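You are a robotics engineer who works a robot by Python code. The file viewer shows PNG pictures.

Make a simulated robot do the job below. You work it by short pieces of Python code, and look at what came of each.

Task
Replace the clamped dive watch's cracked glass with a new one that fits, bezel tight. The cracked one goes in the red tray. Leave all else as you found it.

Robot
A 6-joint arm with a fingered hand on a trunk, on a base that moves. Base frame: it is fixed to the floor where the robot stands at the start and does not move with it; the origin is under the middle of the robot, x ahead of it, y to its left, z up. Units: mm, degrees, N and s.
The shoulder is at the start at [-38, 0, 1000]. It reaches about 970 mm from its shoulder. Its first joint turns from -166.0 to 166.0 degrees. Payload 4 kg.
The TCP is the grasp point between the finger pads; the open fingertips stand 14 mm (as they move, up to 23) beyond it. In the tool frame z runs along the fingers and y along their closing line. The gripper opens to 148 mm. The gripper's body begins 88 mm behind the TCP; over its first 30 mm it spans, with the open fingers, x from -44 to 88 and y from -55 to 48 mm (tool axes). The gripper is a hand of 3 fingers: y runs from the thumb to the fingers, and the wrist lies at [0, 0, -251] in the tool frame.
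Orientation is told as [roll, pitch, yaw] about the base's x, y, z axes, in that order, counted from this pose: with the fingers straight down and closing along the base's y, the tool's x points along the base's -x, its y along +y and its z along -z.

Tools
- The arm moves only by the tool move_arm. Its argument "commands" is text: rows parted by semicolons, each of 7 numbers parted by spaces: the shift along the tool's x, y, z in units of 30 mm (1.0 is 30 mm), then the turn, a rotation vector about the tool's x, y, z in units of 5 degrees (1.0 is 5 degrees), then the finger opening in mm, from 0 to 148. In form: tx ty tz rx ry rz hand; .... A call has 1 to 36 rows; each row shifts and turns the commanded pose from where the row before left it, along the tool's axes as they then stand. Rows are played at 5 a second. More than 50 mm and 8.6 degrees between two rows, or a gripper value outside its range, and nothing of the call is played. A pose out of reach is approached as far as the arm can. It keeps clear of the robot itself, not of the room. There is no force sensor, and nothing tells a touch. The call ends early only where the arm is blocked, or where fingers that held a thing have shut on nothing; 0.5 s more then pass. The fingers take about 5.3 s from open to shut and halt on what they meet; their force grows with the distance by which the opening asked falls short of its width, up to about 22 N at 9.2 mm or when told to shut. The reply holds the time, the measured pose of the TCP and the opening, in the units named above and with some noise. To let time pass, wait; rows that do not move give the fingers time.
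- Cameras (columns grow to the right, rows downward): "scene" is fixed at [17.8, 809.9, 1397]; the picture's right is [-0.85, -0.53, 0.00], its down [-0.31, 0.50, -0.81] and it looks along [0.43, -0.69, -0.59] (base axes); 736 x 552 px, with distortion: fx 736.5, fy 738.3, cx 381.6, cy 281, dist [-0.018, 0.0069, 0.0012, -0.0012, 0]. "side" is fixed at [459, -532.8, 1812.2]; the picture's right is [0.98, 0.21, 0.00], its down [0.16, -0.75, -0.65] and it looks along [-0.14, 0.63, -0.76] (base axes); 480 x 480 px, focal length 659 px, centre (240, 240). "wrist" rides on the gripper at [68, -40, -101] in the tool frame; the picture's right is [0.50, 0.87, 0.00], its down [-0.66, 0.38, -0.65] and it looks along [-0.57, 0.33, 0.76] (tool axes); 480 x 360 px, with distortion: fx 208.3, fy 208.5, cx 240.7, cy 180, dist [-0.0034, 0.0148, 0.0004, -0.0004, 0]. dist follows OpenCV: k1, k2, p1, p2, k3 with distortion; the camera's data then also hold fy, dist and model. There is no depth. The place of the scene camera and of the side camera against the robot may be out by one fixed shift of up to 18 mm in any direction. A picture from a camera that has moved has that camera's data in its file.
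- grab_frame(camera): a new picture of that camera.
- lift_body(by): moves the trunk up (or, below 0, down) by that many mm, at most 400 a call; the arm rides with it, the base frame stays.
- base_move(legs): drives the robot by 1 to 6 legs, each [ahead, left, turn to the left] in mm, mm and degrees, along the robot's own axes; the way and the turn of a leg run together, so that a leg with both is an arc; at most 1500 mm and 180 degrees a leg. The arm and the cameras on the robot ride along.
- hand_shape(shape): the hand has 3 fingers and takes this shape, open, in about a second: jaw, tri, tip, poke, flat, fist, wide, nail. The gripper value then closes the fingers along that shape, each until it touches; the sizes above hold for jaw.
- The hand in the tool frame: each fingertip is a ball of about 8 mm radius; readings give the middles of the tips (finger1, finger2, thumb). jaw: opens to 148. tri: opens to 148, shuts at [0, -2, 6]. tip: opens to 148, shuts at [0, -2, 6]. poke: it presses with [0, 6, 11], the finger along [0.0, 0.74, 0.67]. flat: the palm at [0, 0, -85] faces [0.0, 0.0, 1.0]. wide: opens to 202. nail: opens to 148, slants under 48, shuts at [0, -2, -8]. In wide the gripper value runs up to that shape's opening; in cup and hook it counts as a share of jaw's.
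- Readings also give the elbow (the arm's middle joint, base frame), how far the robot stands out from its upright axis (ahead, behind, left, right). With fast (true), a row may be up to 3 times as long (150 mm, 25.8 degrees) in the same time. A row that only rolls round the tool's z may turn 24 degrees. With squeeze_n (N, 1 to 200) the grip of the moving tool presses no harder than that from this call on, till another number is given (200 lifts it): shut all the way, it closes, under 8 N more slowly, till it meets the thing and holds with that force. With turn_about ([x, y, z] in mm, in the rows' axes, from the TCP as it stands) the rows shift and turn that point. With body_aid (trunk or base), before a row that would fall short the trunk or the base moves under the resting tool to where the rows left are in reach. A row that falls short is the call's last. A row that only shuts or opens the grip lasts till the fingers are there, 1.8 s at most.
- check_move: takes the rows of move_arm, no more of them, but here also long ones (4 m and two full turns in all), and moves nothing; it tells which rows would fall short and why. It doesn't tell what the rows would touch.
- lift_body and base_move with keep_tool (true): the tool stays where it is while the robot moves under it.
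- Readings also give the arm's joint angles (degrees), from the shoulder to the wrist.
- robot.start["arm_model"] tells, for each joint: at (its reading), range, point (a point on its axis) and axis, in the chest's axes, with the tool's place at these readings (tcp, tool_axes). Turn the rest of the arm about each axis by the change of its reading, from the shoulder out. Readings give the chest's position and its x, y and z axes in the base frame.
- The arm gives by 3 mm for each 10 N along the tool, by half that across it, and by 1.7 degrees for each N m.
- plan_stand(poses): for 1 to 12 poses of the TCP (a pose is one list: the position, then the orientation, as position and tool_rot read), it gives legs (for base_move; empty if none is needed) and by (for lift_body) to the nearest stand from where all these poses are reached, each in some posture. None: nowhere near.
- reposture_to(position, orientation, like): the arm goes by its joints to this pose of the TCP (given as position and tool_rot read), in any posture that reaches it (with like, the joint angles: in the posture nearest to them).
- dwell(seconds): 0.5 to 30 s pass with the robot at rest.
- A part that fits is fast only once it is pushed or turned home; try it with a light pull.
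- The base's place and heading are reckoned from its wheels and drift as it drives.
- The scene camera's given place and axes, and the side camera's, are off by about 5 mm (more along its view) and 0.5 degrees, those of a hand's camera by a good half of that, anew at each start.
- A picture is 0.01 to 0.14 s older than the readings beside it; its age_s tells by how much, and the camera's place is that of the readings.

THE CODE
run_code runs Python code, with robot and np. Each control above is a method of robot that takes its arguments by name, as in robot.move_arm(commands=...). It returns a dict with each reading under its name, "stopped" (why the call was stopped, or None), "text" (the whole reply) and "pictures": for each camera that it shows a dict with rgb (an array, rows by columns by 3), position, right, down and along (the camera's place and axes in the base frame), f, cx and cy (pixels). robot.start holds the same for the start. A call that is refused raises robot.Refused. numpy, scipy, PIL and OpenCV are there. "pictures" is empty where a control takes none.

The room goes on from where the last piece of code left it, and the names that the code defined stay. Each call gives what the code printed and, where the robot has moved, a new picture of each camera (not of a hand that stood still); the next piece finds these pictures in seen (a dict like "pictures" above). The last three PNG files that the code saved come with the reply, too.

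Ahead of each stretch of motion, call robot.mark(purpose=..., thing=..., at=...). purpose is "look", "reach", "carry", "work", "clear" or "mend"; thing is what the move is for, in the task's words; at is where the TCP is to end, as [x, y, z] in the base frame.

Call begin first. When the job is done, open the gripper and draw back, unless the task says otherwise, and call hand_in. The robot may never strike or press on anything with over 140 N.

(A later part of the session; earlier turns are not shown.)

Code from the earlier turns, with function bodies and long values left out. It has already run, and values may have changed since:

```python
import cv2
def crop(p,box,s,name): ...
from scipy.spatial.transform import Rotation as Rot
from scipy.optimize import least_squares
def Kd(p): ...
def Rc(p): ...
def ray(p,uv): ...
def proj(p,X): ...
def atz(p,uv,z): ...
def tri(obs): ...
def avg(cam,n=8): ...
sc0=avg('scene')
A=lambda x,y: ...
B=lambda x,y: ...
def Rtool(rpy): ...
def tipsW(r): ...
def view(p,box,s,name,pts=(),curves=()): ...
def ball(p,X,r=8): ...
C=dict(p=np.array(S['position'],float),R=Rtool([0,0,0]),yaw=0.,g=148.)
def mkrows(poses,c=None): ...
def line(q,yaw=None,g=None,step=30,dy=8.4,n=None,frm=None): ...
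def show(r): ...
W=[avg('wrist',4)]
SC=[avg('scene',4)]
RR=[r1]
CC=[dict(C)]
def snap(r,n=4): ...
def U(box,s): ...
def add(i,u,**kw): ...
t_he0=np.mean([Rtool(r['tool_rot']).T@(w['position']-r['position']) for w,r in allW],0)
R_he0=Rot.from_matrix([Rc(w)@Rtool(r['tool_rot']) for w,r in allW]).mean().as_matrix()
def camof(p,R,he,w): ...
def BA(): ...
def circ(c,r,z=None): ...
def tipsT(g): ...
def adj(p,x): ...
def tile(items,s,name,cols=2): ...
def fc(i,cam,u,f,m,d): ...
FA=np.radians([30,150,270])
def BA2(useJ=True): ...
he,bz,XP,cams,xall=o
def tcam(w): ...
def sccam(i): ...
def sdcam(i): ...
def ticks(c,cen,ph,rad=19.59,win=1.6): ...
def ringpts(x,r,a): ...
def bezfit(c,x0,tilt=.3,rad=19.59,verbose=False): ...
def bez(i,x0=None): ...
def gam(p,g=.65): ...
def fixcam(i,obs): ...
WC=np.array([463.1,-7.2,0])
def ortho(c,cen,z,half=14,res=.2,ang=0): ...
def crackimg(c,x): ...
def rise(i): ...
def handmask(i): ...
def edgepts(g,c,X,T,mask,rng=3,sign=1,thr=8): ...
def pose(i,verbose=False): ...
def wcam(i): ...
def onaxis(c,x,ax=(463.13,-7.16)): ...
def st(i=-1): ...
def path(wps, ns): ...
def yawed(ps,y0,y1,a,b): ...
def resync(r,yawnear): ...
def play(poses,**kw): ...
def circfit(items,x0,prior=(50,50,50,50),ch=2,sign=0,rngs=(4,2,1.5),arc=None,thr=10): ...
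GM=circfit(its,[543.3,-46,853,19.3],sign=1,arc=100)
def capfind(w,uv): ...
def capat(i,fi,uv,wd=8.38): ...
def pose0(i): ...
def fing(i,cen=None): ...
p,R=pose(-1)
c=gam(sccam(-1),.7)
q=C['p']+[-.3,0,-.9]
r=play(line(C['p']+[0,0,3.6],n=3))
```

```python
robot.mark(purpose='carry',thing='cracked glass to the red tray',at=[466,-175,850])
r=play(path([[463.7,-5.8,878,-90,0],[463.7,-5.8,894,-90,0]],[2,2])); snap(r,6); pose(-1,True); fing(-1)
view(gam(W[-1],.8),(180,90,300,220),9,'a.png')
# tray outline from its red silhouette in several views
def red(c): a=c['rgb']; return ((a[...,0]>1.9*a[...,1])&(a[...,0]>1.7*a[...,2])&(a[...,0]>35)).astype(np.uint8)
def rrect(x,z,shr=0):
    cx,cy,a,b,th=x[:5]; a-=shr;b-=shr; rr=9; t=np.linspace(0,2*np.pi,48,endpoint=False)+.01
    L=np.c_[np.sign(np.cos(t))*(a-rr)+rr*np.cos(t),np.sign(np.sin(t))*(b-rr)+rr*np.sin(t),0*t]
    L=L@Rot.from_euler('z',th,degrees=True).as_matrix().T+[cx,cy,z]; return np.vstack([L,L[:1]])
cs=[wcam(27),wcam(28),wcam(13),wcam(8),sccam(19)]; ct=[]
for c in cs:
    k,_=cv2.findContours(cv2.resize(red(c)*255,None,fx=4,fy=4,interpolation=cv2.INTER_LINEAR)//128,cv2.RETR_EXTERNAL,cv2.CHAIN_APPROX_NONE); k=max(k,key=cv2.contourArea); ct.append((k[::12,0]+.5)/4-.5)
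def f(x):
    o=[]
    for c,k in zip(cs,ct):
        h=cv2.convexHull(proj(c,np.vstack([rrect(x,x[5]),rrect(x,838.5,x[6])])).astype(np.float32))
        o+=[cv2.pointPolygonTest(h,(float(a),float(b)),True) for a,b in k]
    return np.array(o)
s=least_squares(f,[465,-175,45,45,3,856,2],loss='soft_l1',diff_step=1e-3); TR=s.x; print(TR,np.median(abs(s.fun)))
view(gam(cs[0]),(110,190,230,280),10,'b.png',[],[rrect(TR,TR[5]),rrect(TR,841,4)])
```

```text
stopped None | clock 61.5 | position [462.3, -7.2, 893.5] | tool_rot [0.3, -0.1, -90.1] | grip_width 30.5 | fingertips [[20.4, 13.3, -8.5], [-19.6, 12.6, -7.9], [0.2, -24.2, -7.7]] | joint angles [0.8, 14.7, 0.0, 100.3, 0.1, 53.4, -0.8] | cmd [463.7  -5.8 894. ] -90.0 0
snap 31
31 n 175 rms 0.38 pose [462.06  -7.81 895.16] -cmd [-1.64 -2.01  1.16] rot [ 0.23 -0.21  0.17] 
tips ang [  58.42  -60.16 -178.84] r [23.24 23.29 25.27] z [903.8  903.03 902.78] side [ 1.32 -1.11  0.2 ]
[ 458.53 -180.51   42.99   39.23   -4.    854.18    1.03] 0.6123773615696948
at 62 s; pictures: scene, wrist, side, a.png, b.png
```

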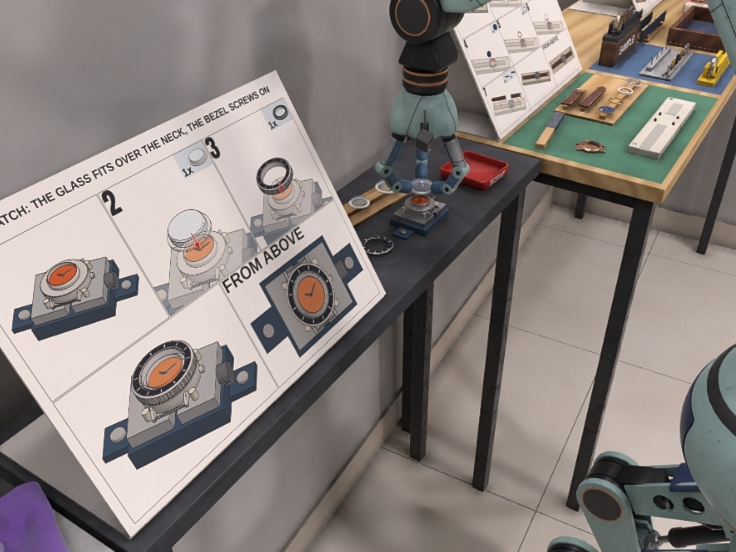

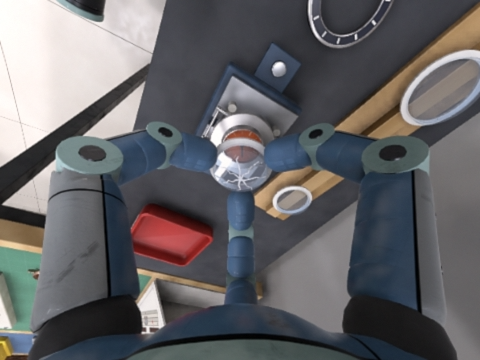

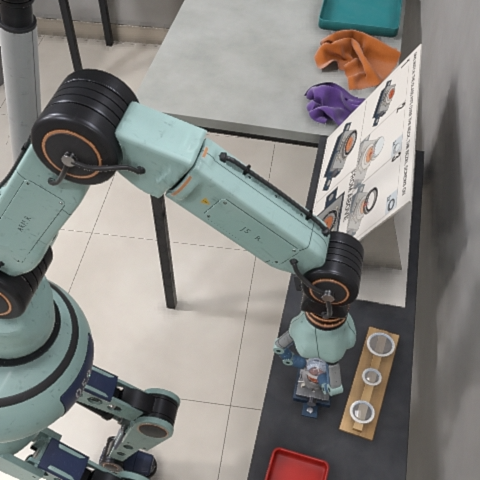

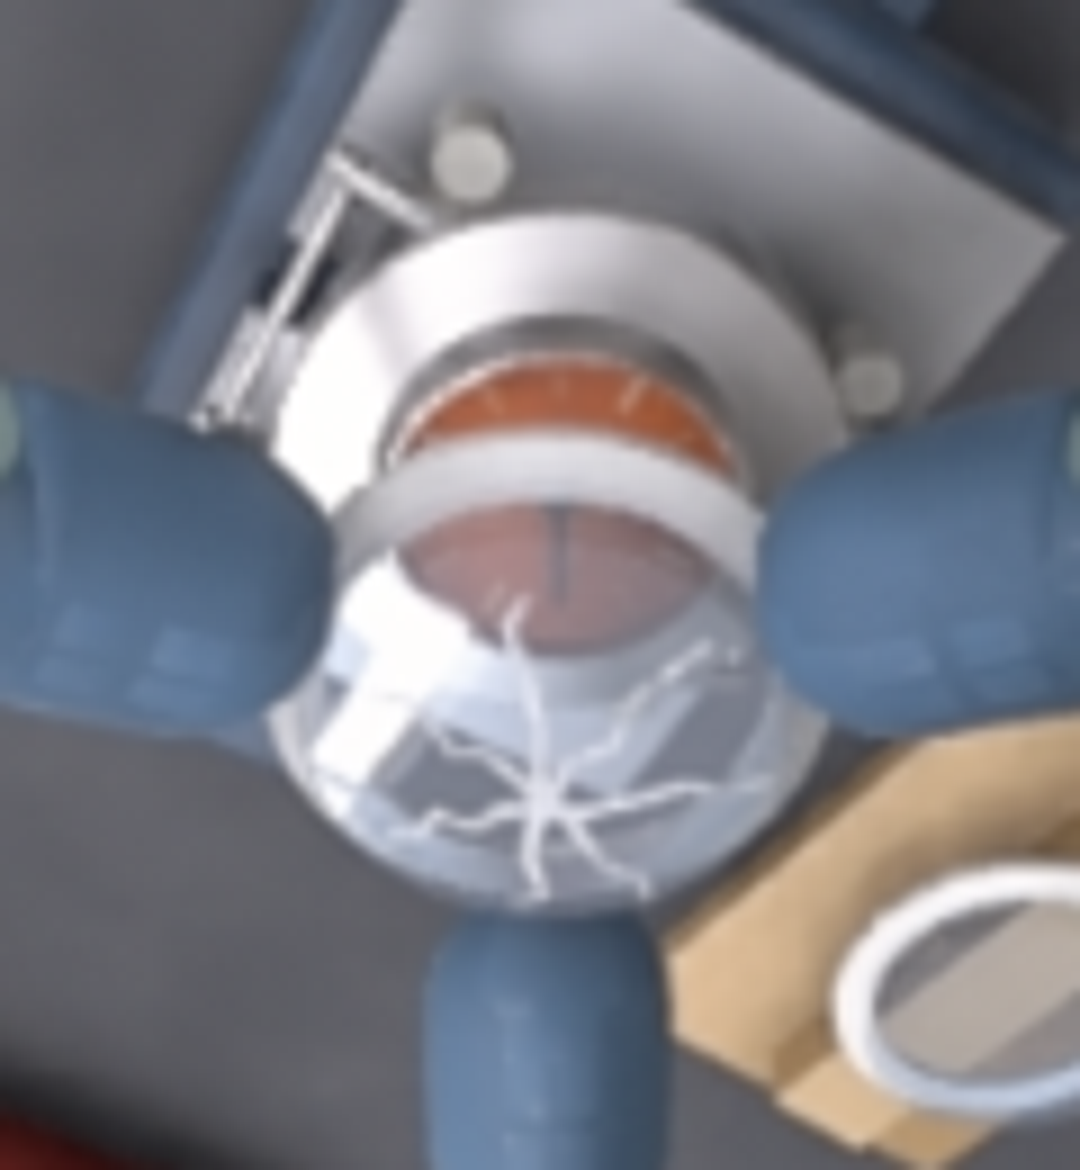

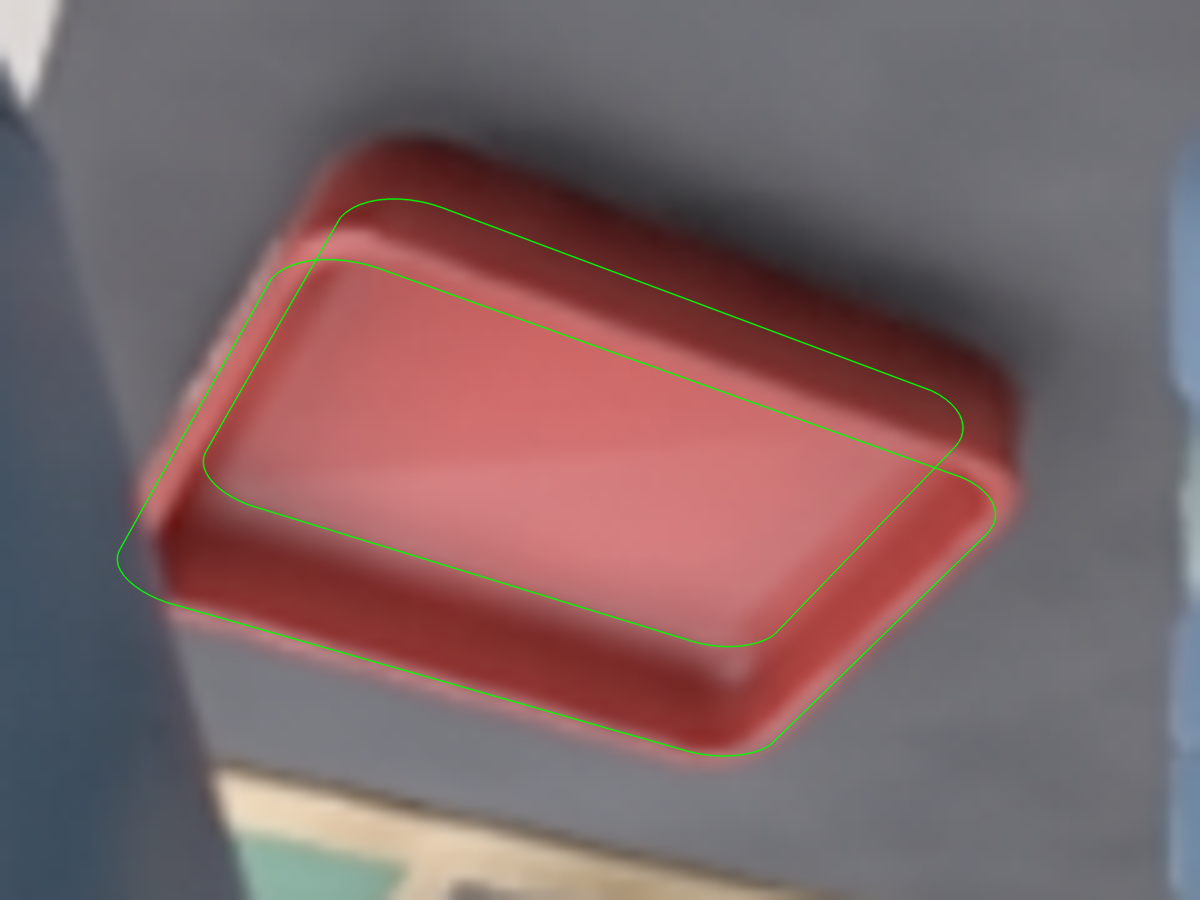

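```python
r=play(path([[463,-30,896,-90,0],[460,-150,886,-90,0],[459.5,-176,866,-90,0]],[2,4,3])); snap(r,4); pose(-1,True); print(pose0(-1)[0])
cs=[wcam(31),wcam(28),wcam(13),wcam(8),sccam(19)]; ct=[]
for c in cs:
    k,_=cv2.findContours(cv2.resize(red(c)*255,None,fx=4,fy=4,interpolation=cv2.INTER_LINEAR)//128,cv2.RETR_EXTERNAL,cv2.CHAIN_APPROX_NONE); k=max(k,key=cv2.contourArea); ct.append((cv2.convexHull(k)[:,0]+.5)/4-.5)
s=least_squares(f,[459,-177,44,44,-4,855,1],loss='soft_l1',diff_step=1e-3); TR=s.x; print(TR,np.median(abs(s.fun)))
c=gam(camof(*pose0(-1),he,W[-1]),.8)
view(c,(130,50,350,230),6,'a.png',[],[rrect(TR,TR[5])])
view(gam(sccam(-1),.8),(380,110,540,245),8,'b.png',[],[rrect(TR,TR[5])])
```

```text
stopped None | clock 63.7 | position [459.4, -177.8, 866.0] | tool_rot [0.2, 0.0, -90.0] | grip_width 30.7 | fingertips [[20.4, 13.3, -8.5], [-20.6, 10.9, -7.9], [0.2, -24.2, -7.7]] | joint angles [20.9, 21.3, 0.0, 95.7, 5.1, 52.3, -23.6] | cmd [ 459.5 -176.   866. ] -90.0 0
snap 32
32 n 28 rms 0.14 pose [ 459.47 -178.59  865.86] -cmd [-0.03 -2.59 -0.14] rot [-0.05 -0.28  0.16] [ 459.25 -177.59  865.86]
[ 458.81 -180.76   44.22   41.12   -4.88  853.79    1.26] 0.5358804083621288
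at 64 s; pictures: scene, wrist, side, a.png, b.png
```

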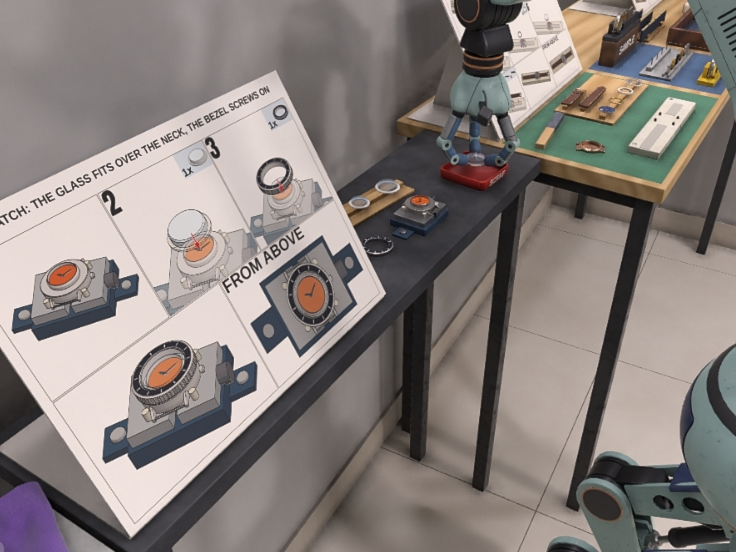

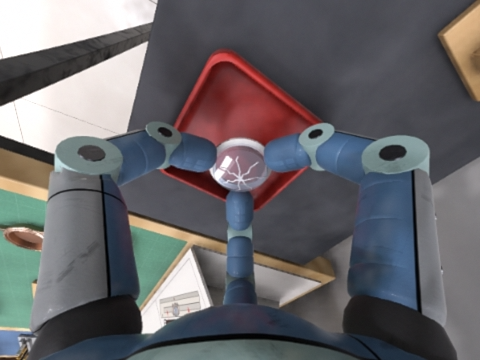

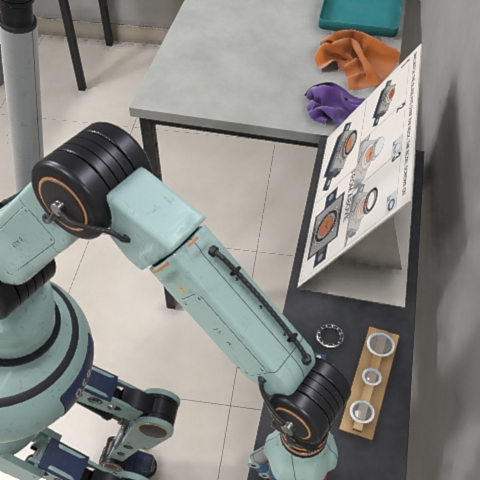

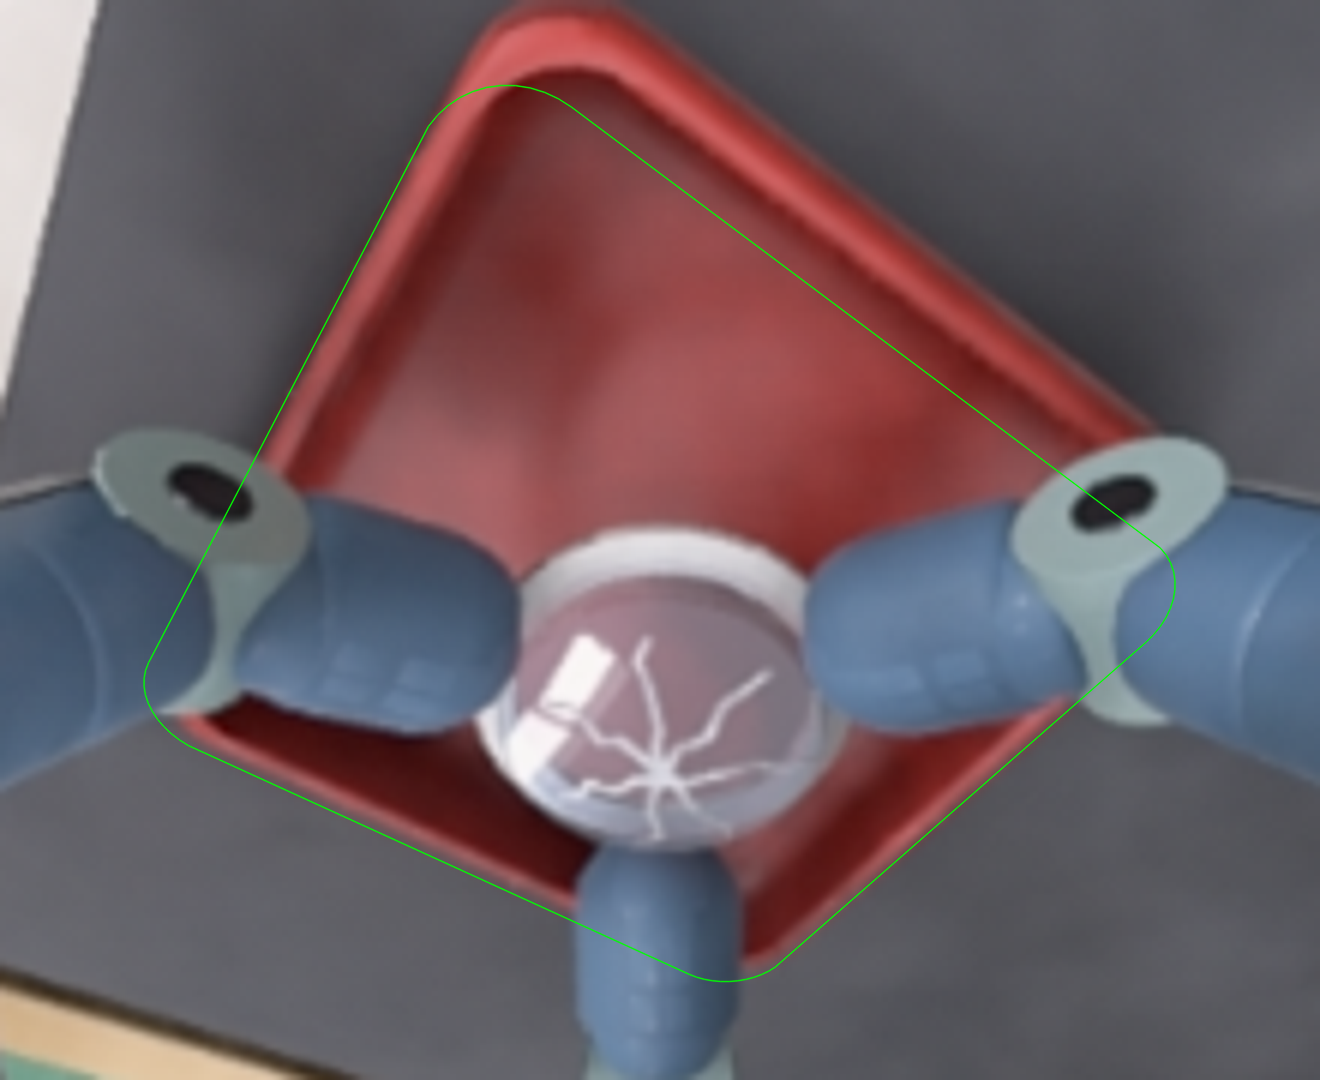

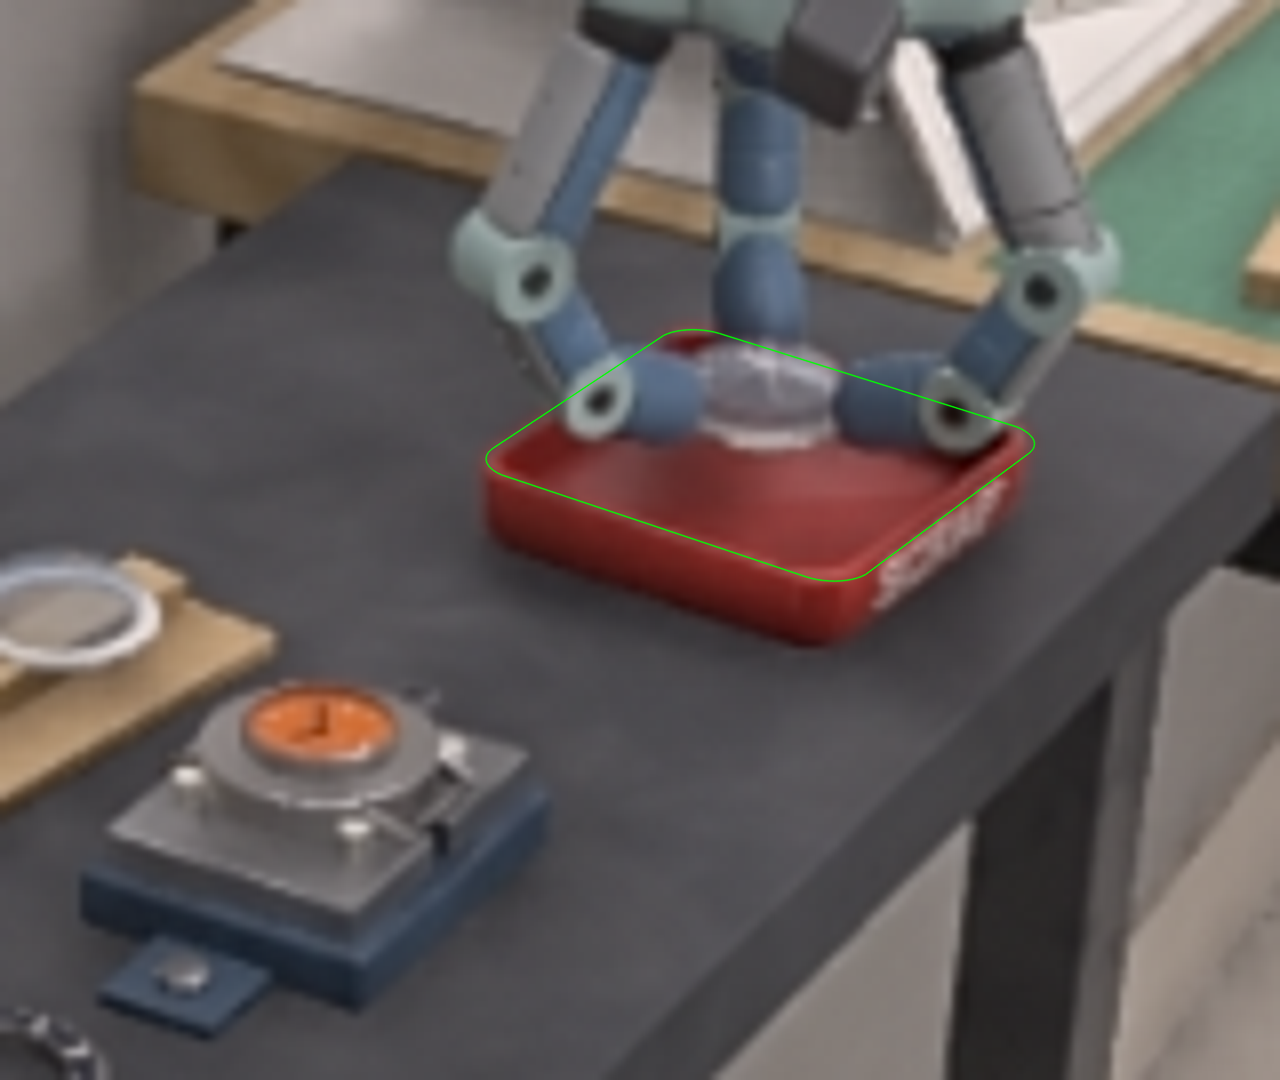

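```python
X,e=tri([(c,U((130,50),6)(548,40)),(wcam(27),U((110,190),10)(335,248))]); print(X,e)
zr=float(np.clip(X[2],853,859))
r=play(path([[463,-173,zr+1,-90,0],[463.5,-172.7,zr-4.3,-90,0]],[2,2]))
robot.mark(purpose='clear',thing='cracked glass',at=[463.5,-174,875])
r=play([(C['p'],-90,42)]); snap(r,4)
view(gam(W[-1],.8),(130,50,350,230),6,'a.png')
view(gam(sccam(-1),.8),(380,110,540,245),8,'b.png')
c=sdcam(-1);view(c,(290,350,345,405),16,'c.png')
```

```text
[ 422.97 -132.64  858.05] [np.float64(0.3554310511538197), np.float64(0.3554310511538285)]
stopped None | clock 64.8 | position [462.6, -173.3, 854.3] | tool_rot [0.2, -0.1, -90.1] | grip_width 30.7 | fingertips [[20.4, 13.3, -8.5], [-20.6, 10.9, -7.9], [0.2, -24.2, -7.7]] | joint angles [20.2, 22.5, 0.0, 95.8, 5.0, 51.0, -22.9] | cmd [ 463.5  -172.7   853.75] -90.0 0
stopped None | clock 66.0 | position [462.6, -173.2, 854.4] | tool_rot [0.2, -0.1, -90.1] | grip_width 39.5 | fingertips [[25.1, 15.7, -8.2], [-25.9, 14.4, -7.3], [0.7, -28.8, -8.3]] | joint angles [20.2, 22.4, 0.0, 95.8, 5.0, 51.0, -22.9] | cmd [ 463.5  -172.7   853.75] -90 42
snap 33
at 66 s; pictures: scene, wrist, side, a.png, b.png, c.png
```

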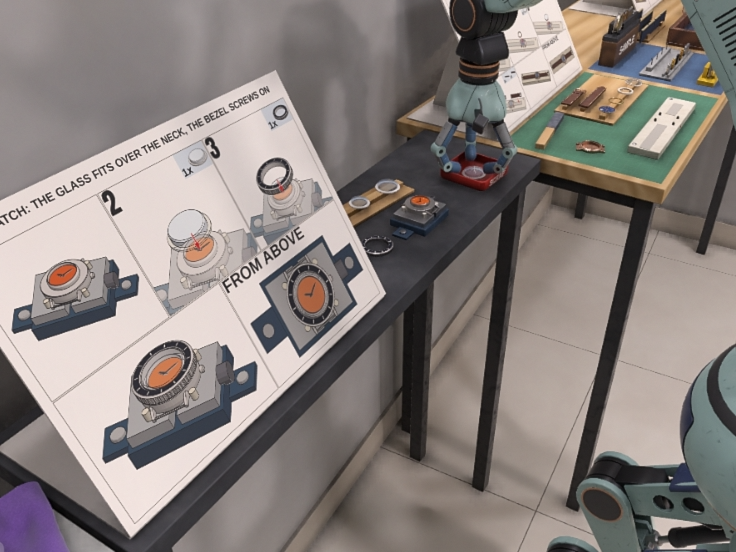

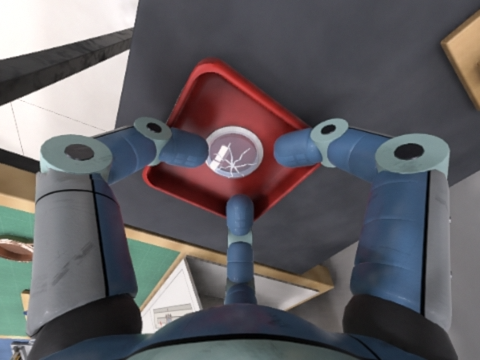

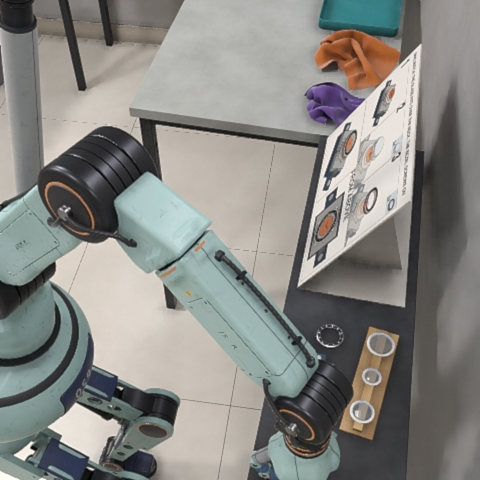

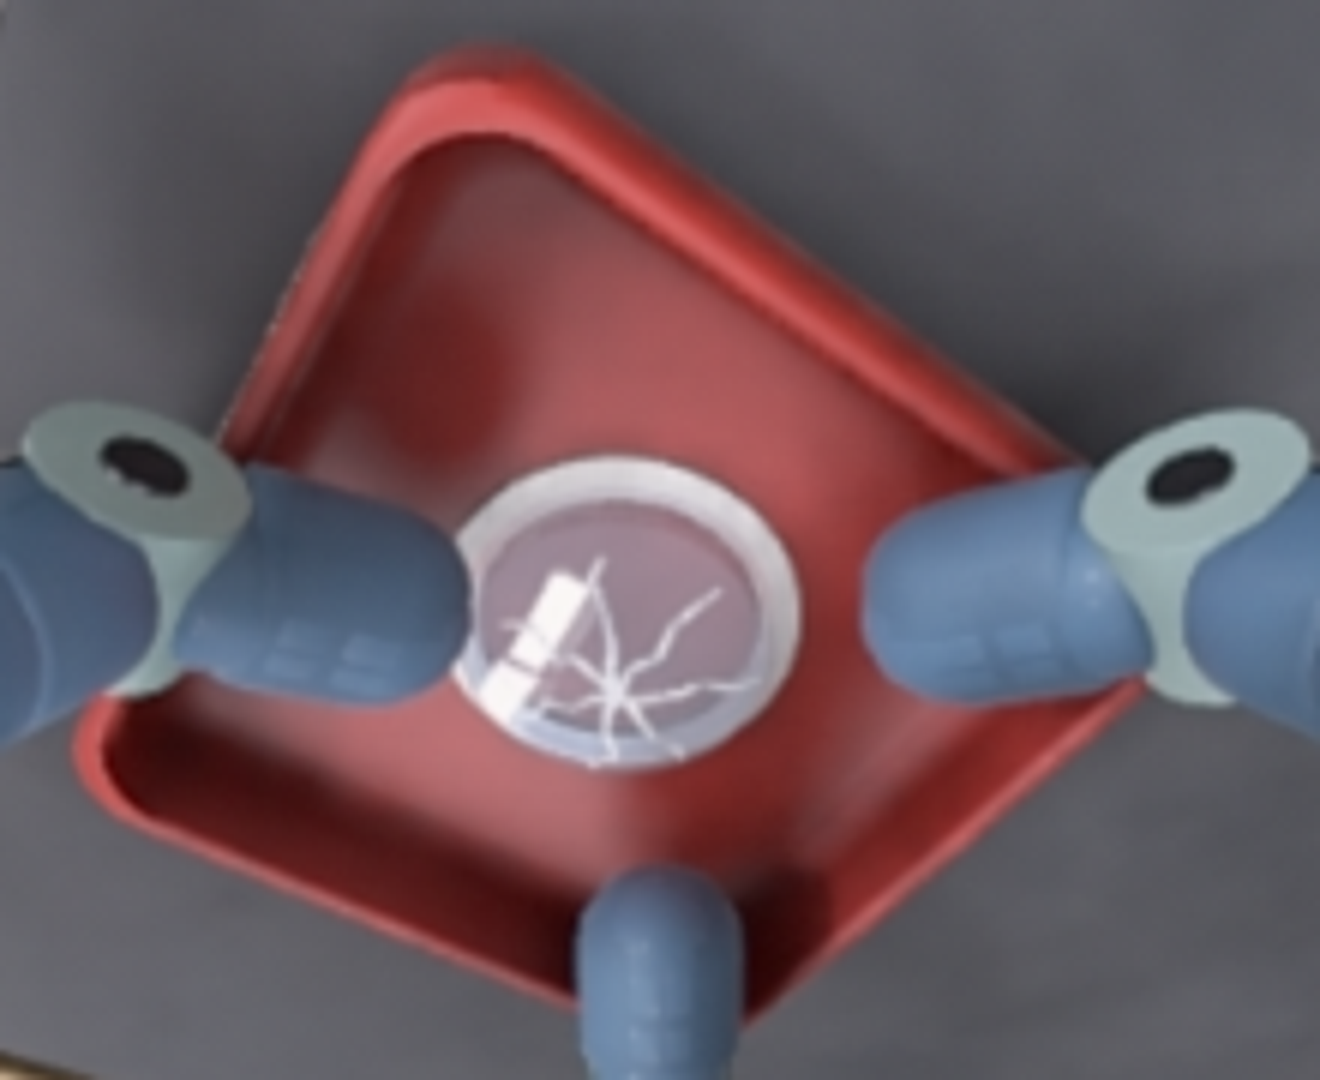

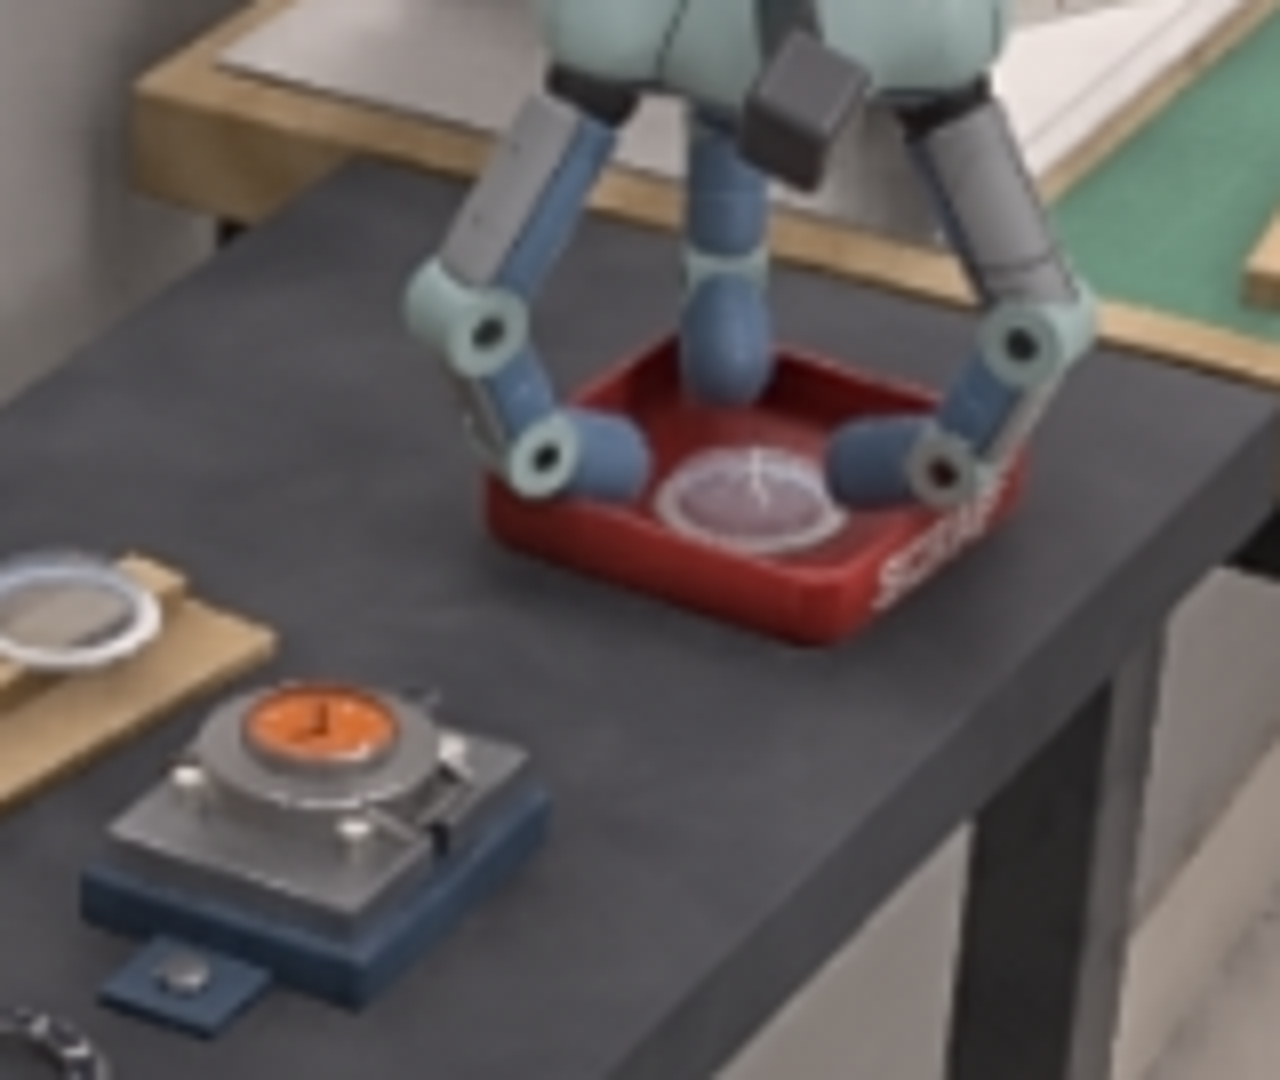

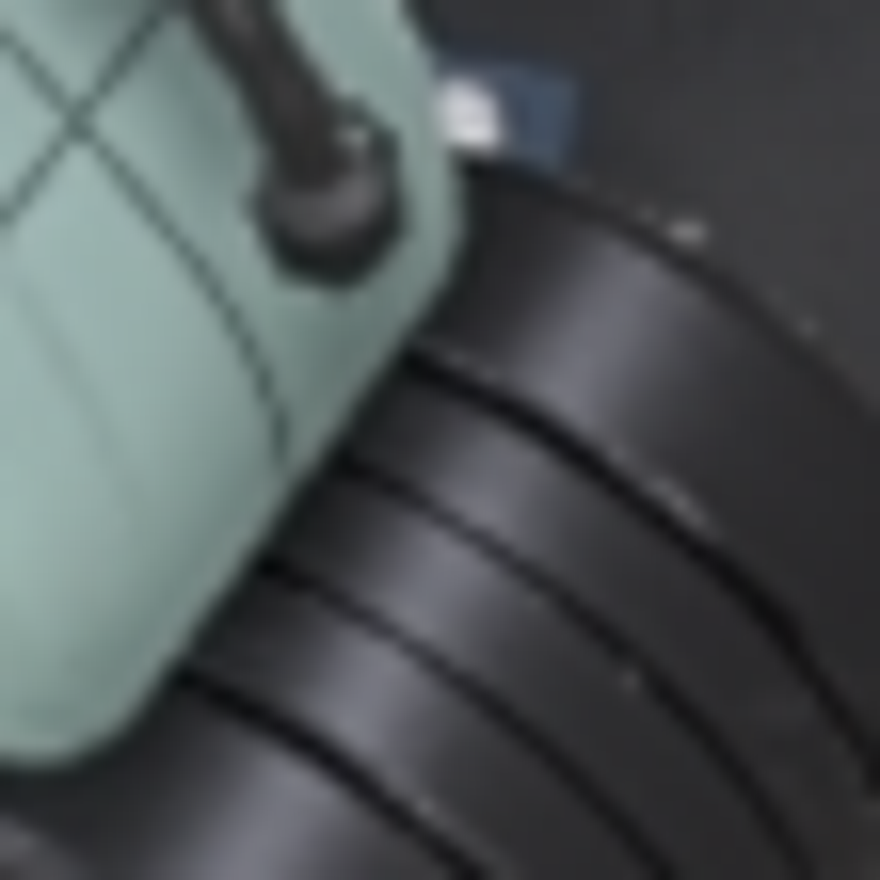

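```python
def lcam(i): return camof(np.zeros(3),Rtool([0,0,-90]),he,W[i])   # hand-fixed frame, axes as the base's at yaw -90
H32=circfit([(lcam(32),None)],[0,0,0,19.29],prior=(.6,.6,5,.01),sign=1,arc=32,rngs=(3,1.5))
robot.mark(purpose='reach',thing='new glass that fits',at=[543.6,-46,853])
ps=path([[464,-172,872,0,42],[490,-130,888,0,42],[541,-52,882,0,42],[544.2,-44.7,866,0,42]],[2,2,4,3])
r=play(yawed(ps,-90,-85,2,8)); snap(r,6); pose(-1,True); print(pose0(-1)[0])
c=wcam(-1); g=circfit([(c,None)],GM,prior=(2,2,.3,.01),sign=1,arc=100)
view(gam(c,.9),(170,90,310,220),9,'a.png',[],[circ(GM,GM[3])])
view(gam(lcam(32),.9),(170,90,310,220),7,'b.png',[],[circ(H32,H32[3])])
```

```text
fit [ 0.02  0.08 -0.02 19.29] n 20 rms 0.33
stopped None | clock 68.7 | position [543.5, -45.2, 867.1] | tool_rot [-0.2, -0.1, -84.9] | grip_width 39.4 | fingertips [[25.1, 15.7, -8.2], [-25.9, 14.4, -7.3], [0.7, -28.8, -8.3]] | joint angles [4.7, 28.3, 0.0, 81.5, 1.0, 58.9, -10.2] | cmd [544.2 -44.7 866. ] -85.0 42
snap 34
34 n 163 rms 0.35 pose [544.37 -45.95 867.22] -cmd [ 0.17 -1.25  1.22] rot [-0.12  0.3   0.35] [543.33 -45.58 867.24]
fit [543.85 -45.36 853.36  19.29] n 54 rms 0.19
at 69 s; pictures: scene, wrist, side, a.png, b.png
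```

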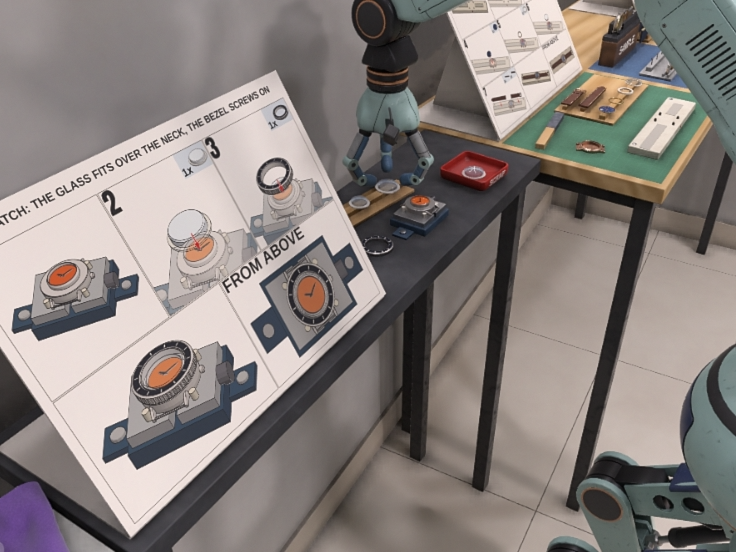

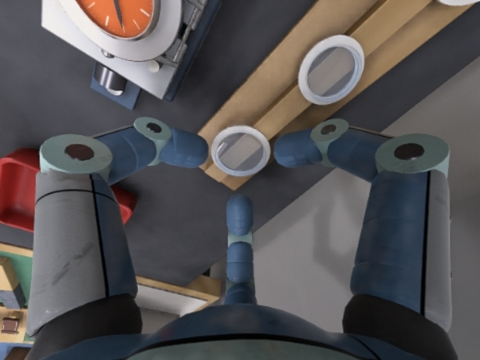

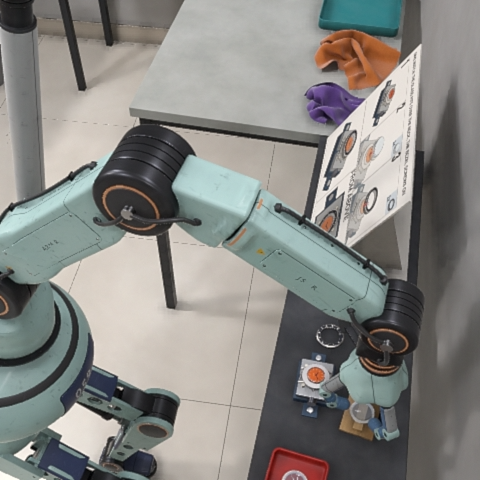

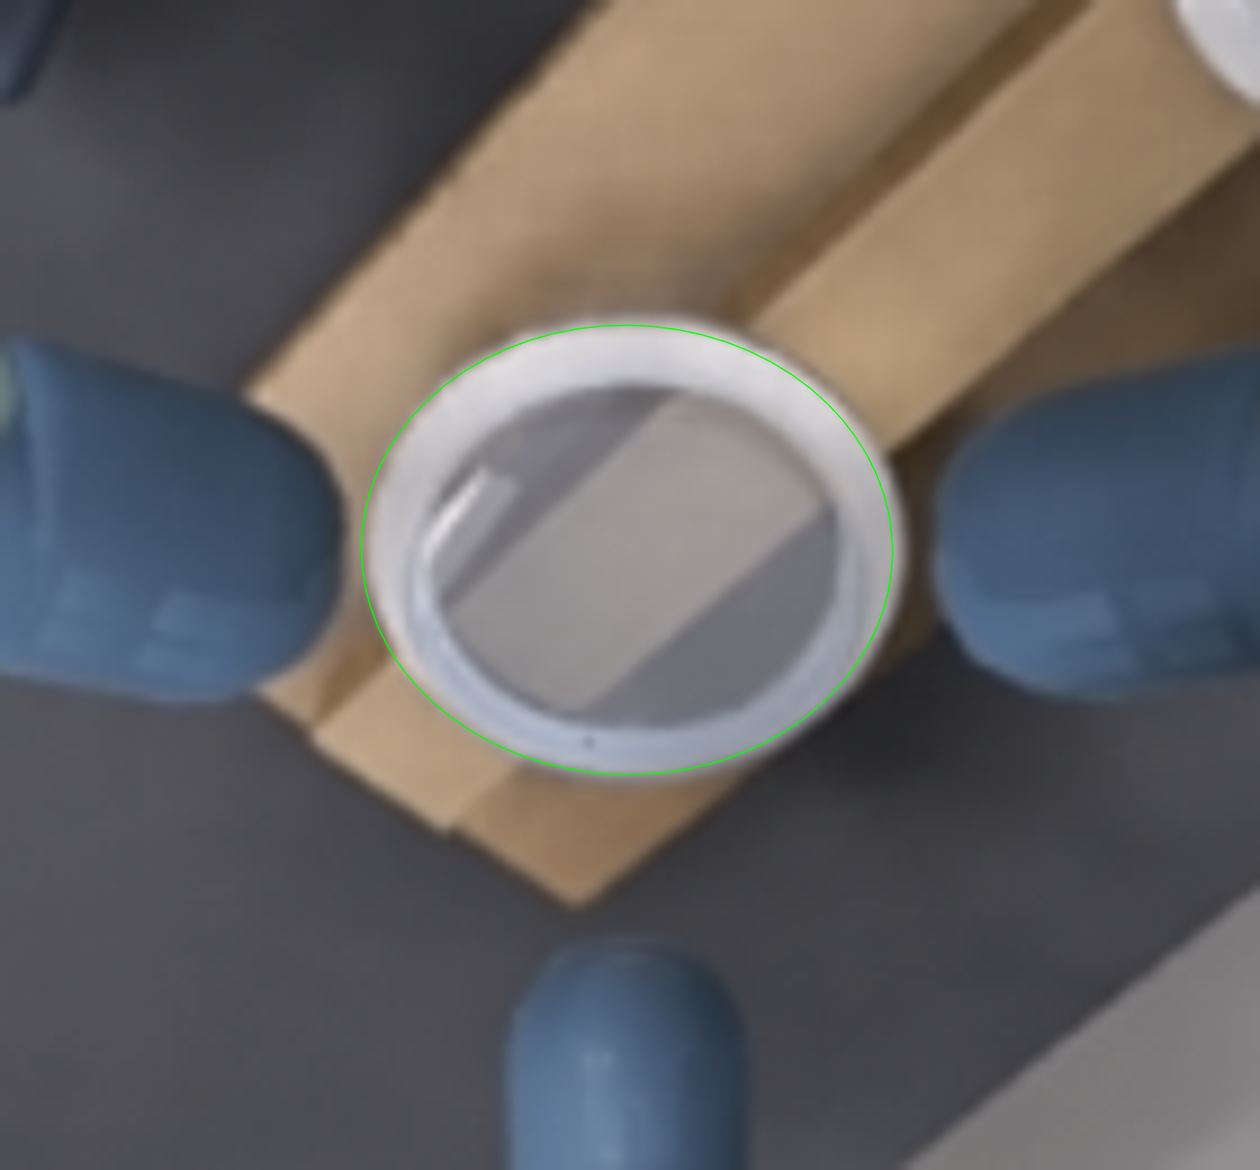

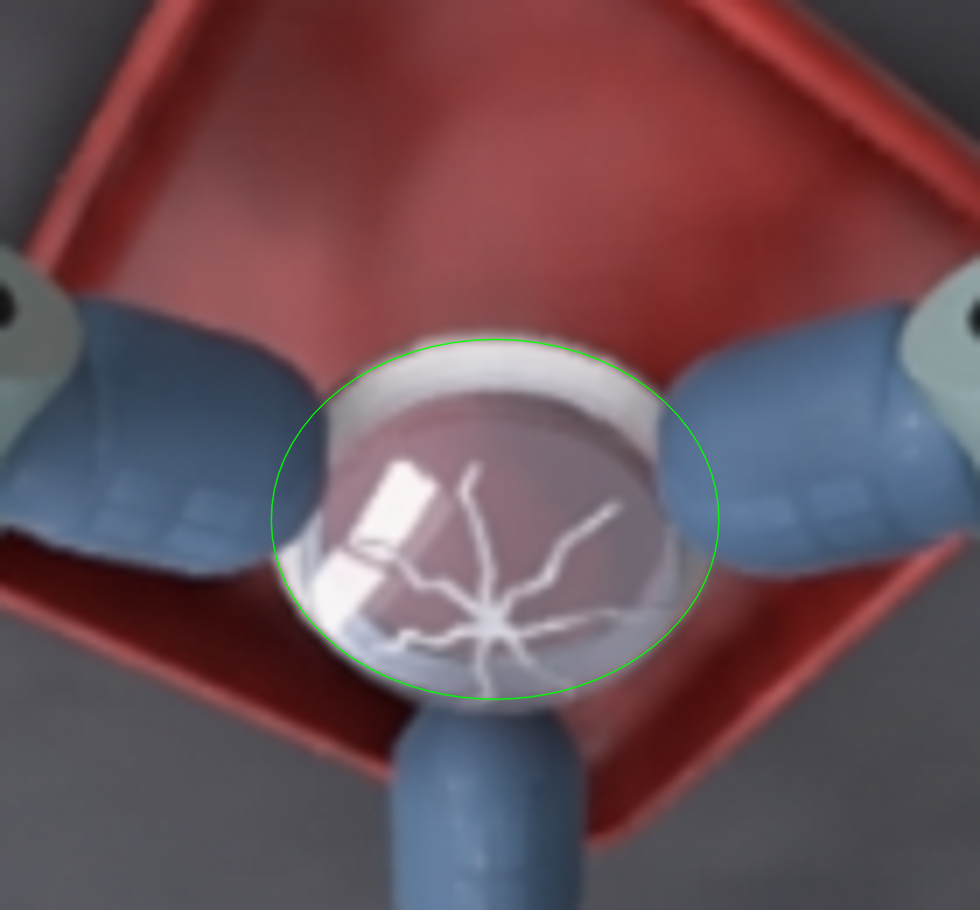

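```python
q=C['p']+[-.5,.55,-13.6]
r=play(path([[q[0],q[1],q[2]+4,-85,37],[*q,-85,37]],[2,2])); snap(r,4); pose(-1,True); print(pose0(-1)[0])
g=circfit([(lcam(-1),None)],[0,0,0,19.29],prior=(.6,.6,5,.01),sign=1,arc=40,rngs=(3,1.5))
view(gam(lcam(-1),.9),(170,100,310,220),8,'a.png',[],[circ(H32,H32[3])])
view(gam(SC[-1],.8),(340,140,460,245),10,'b.png')
```

```text
stopped None | clock 69.7 | position [543.7, -43.6, 853.4] | tool_rot [-0.1, -0.1, -84.9] | grip_width 37.2 | fingertips [[22.3, 12.8, -8.0], [-22.9, 12.8, -8.4], [-0.4, -26.5, -7.9]] | joint angles [4.5, 29.2, 0.0, 82.3, 1.0, 57.1, -10.0] | cmd [543.7  -44.15 852.4 ] -85.0 37
snap 35
35 n 133 rms 0.45 pose [544.31 -44.19 852.97] -cmd [ 0.61 -0.04  0.57] rot [0.35 0.44 0.36] [543.29 -43.59 853.63]
fit [-0.88 -0.7   0.99 19.29] n 24 rms 0.20
at 70 s; pictures: scene, wrist, side, a.png, b.png
```

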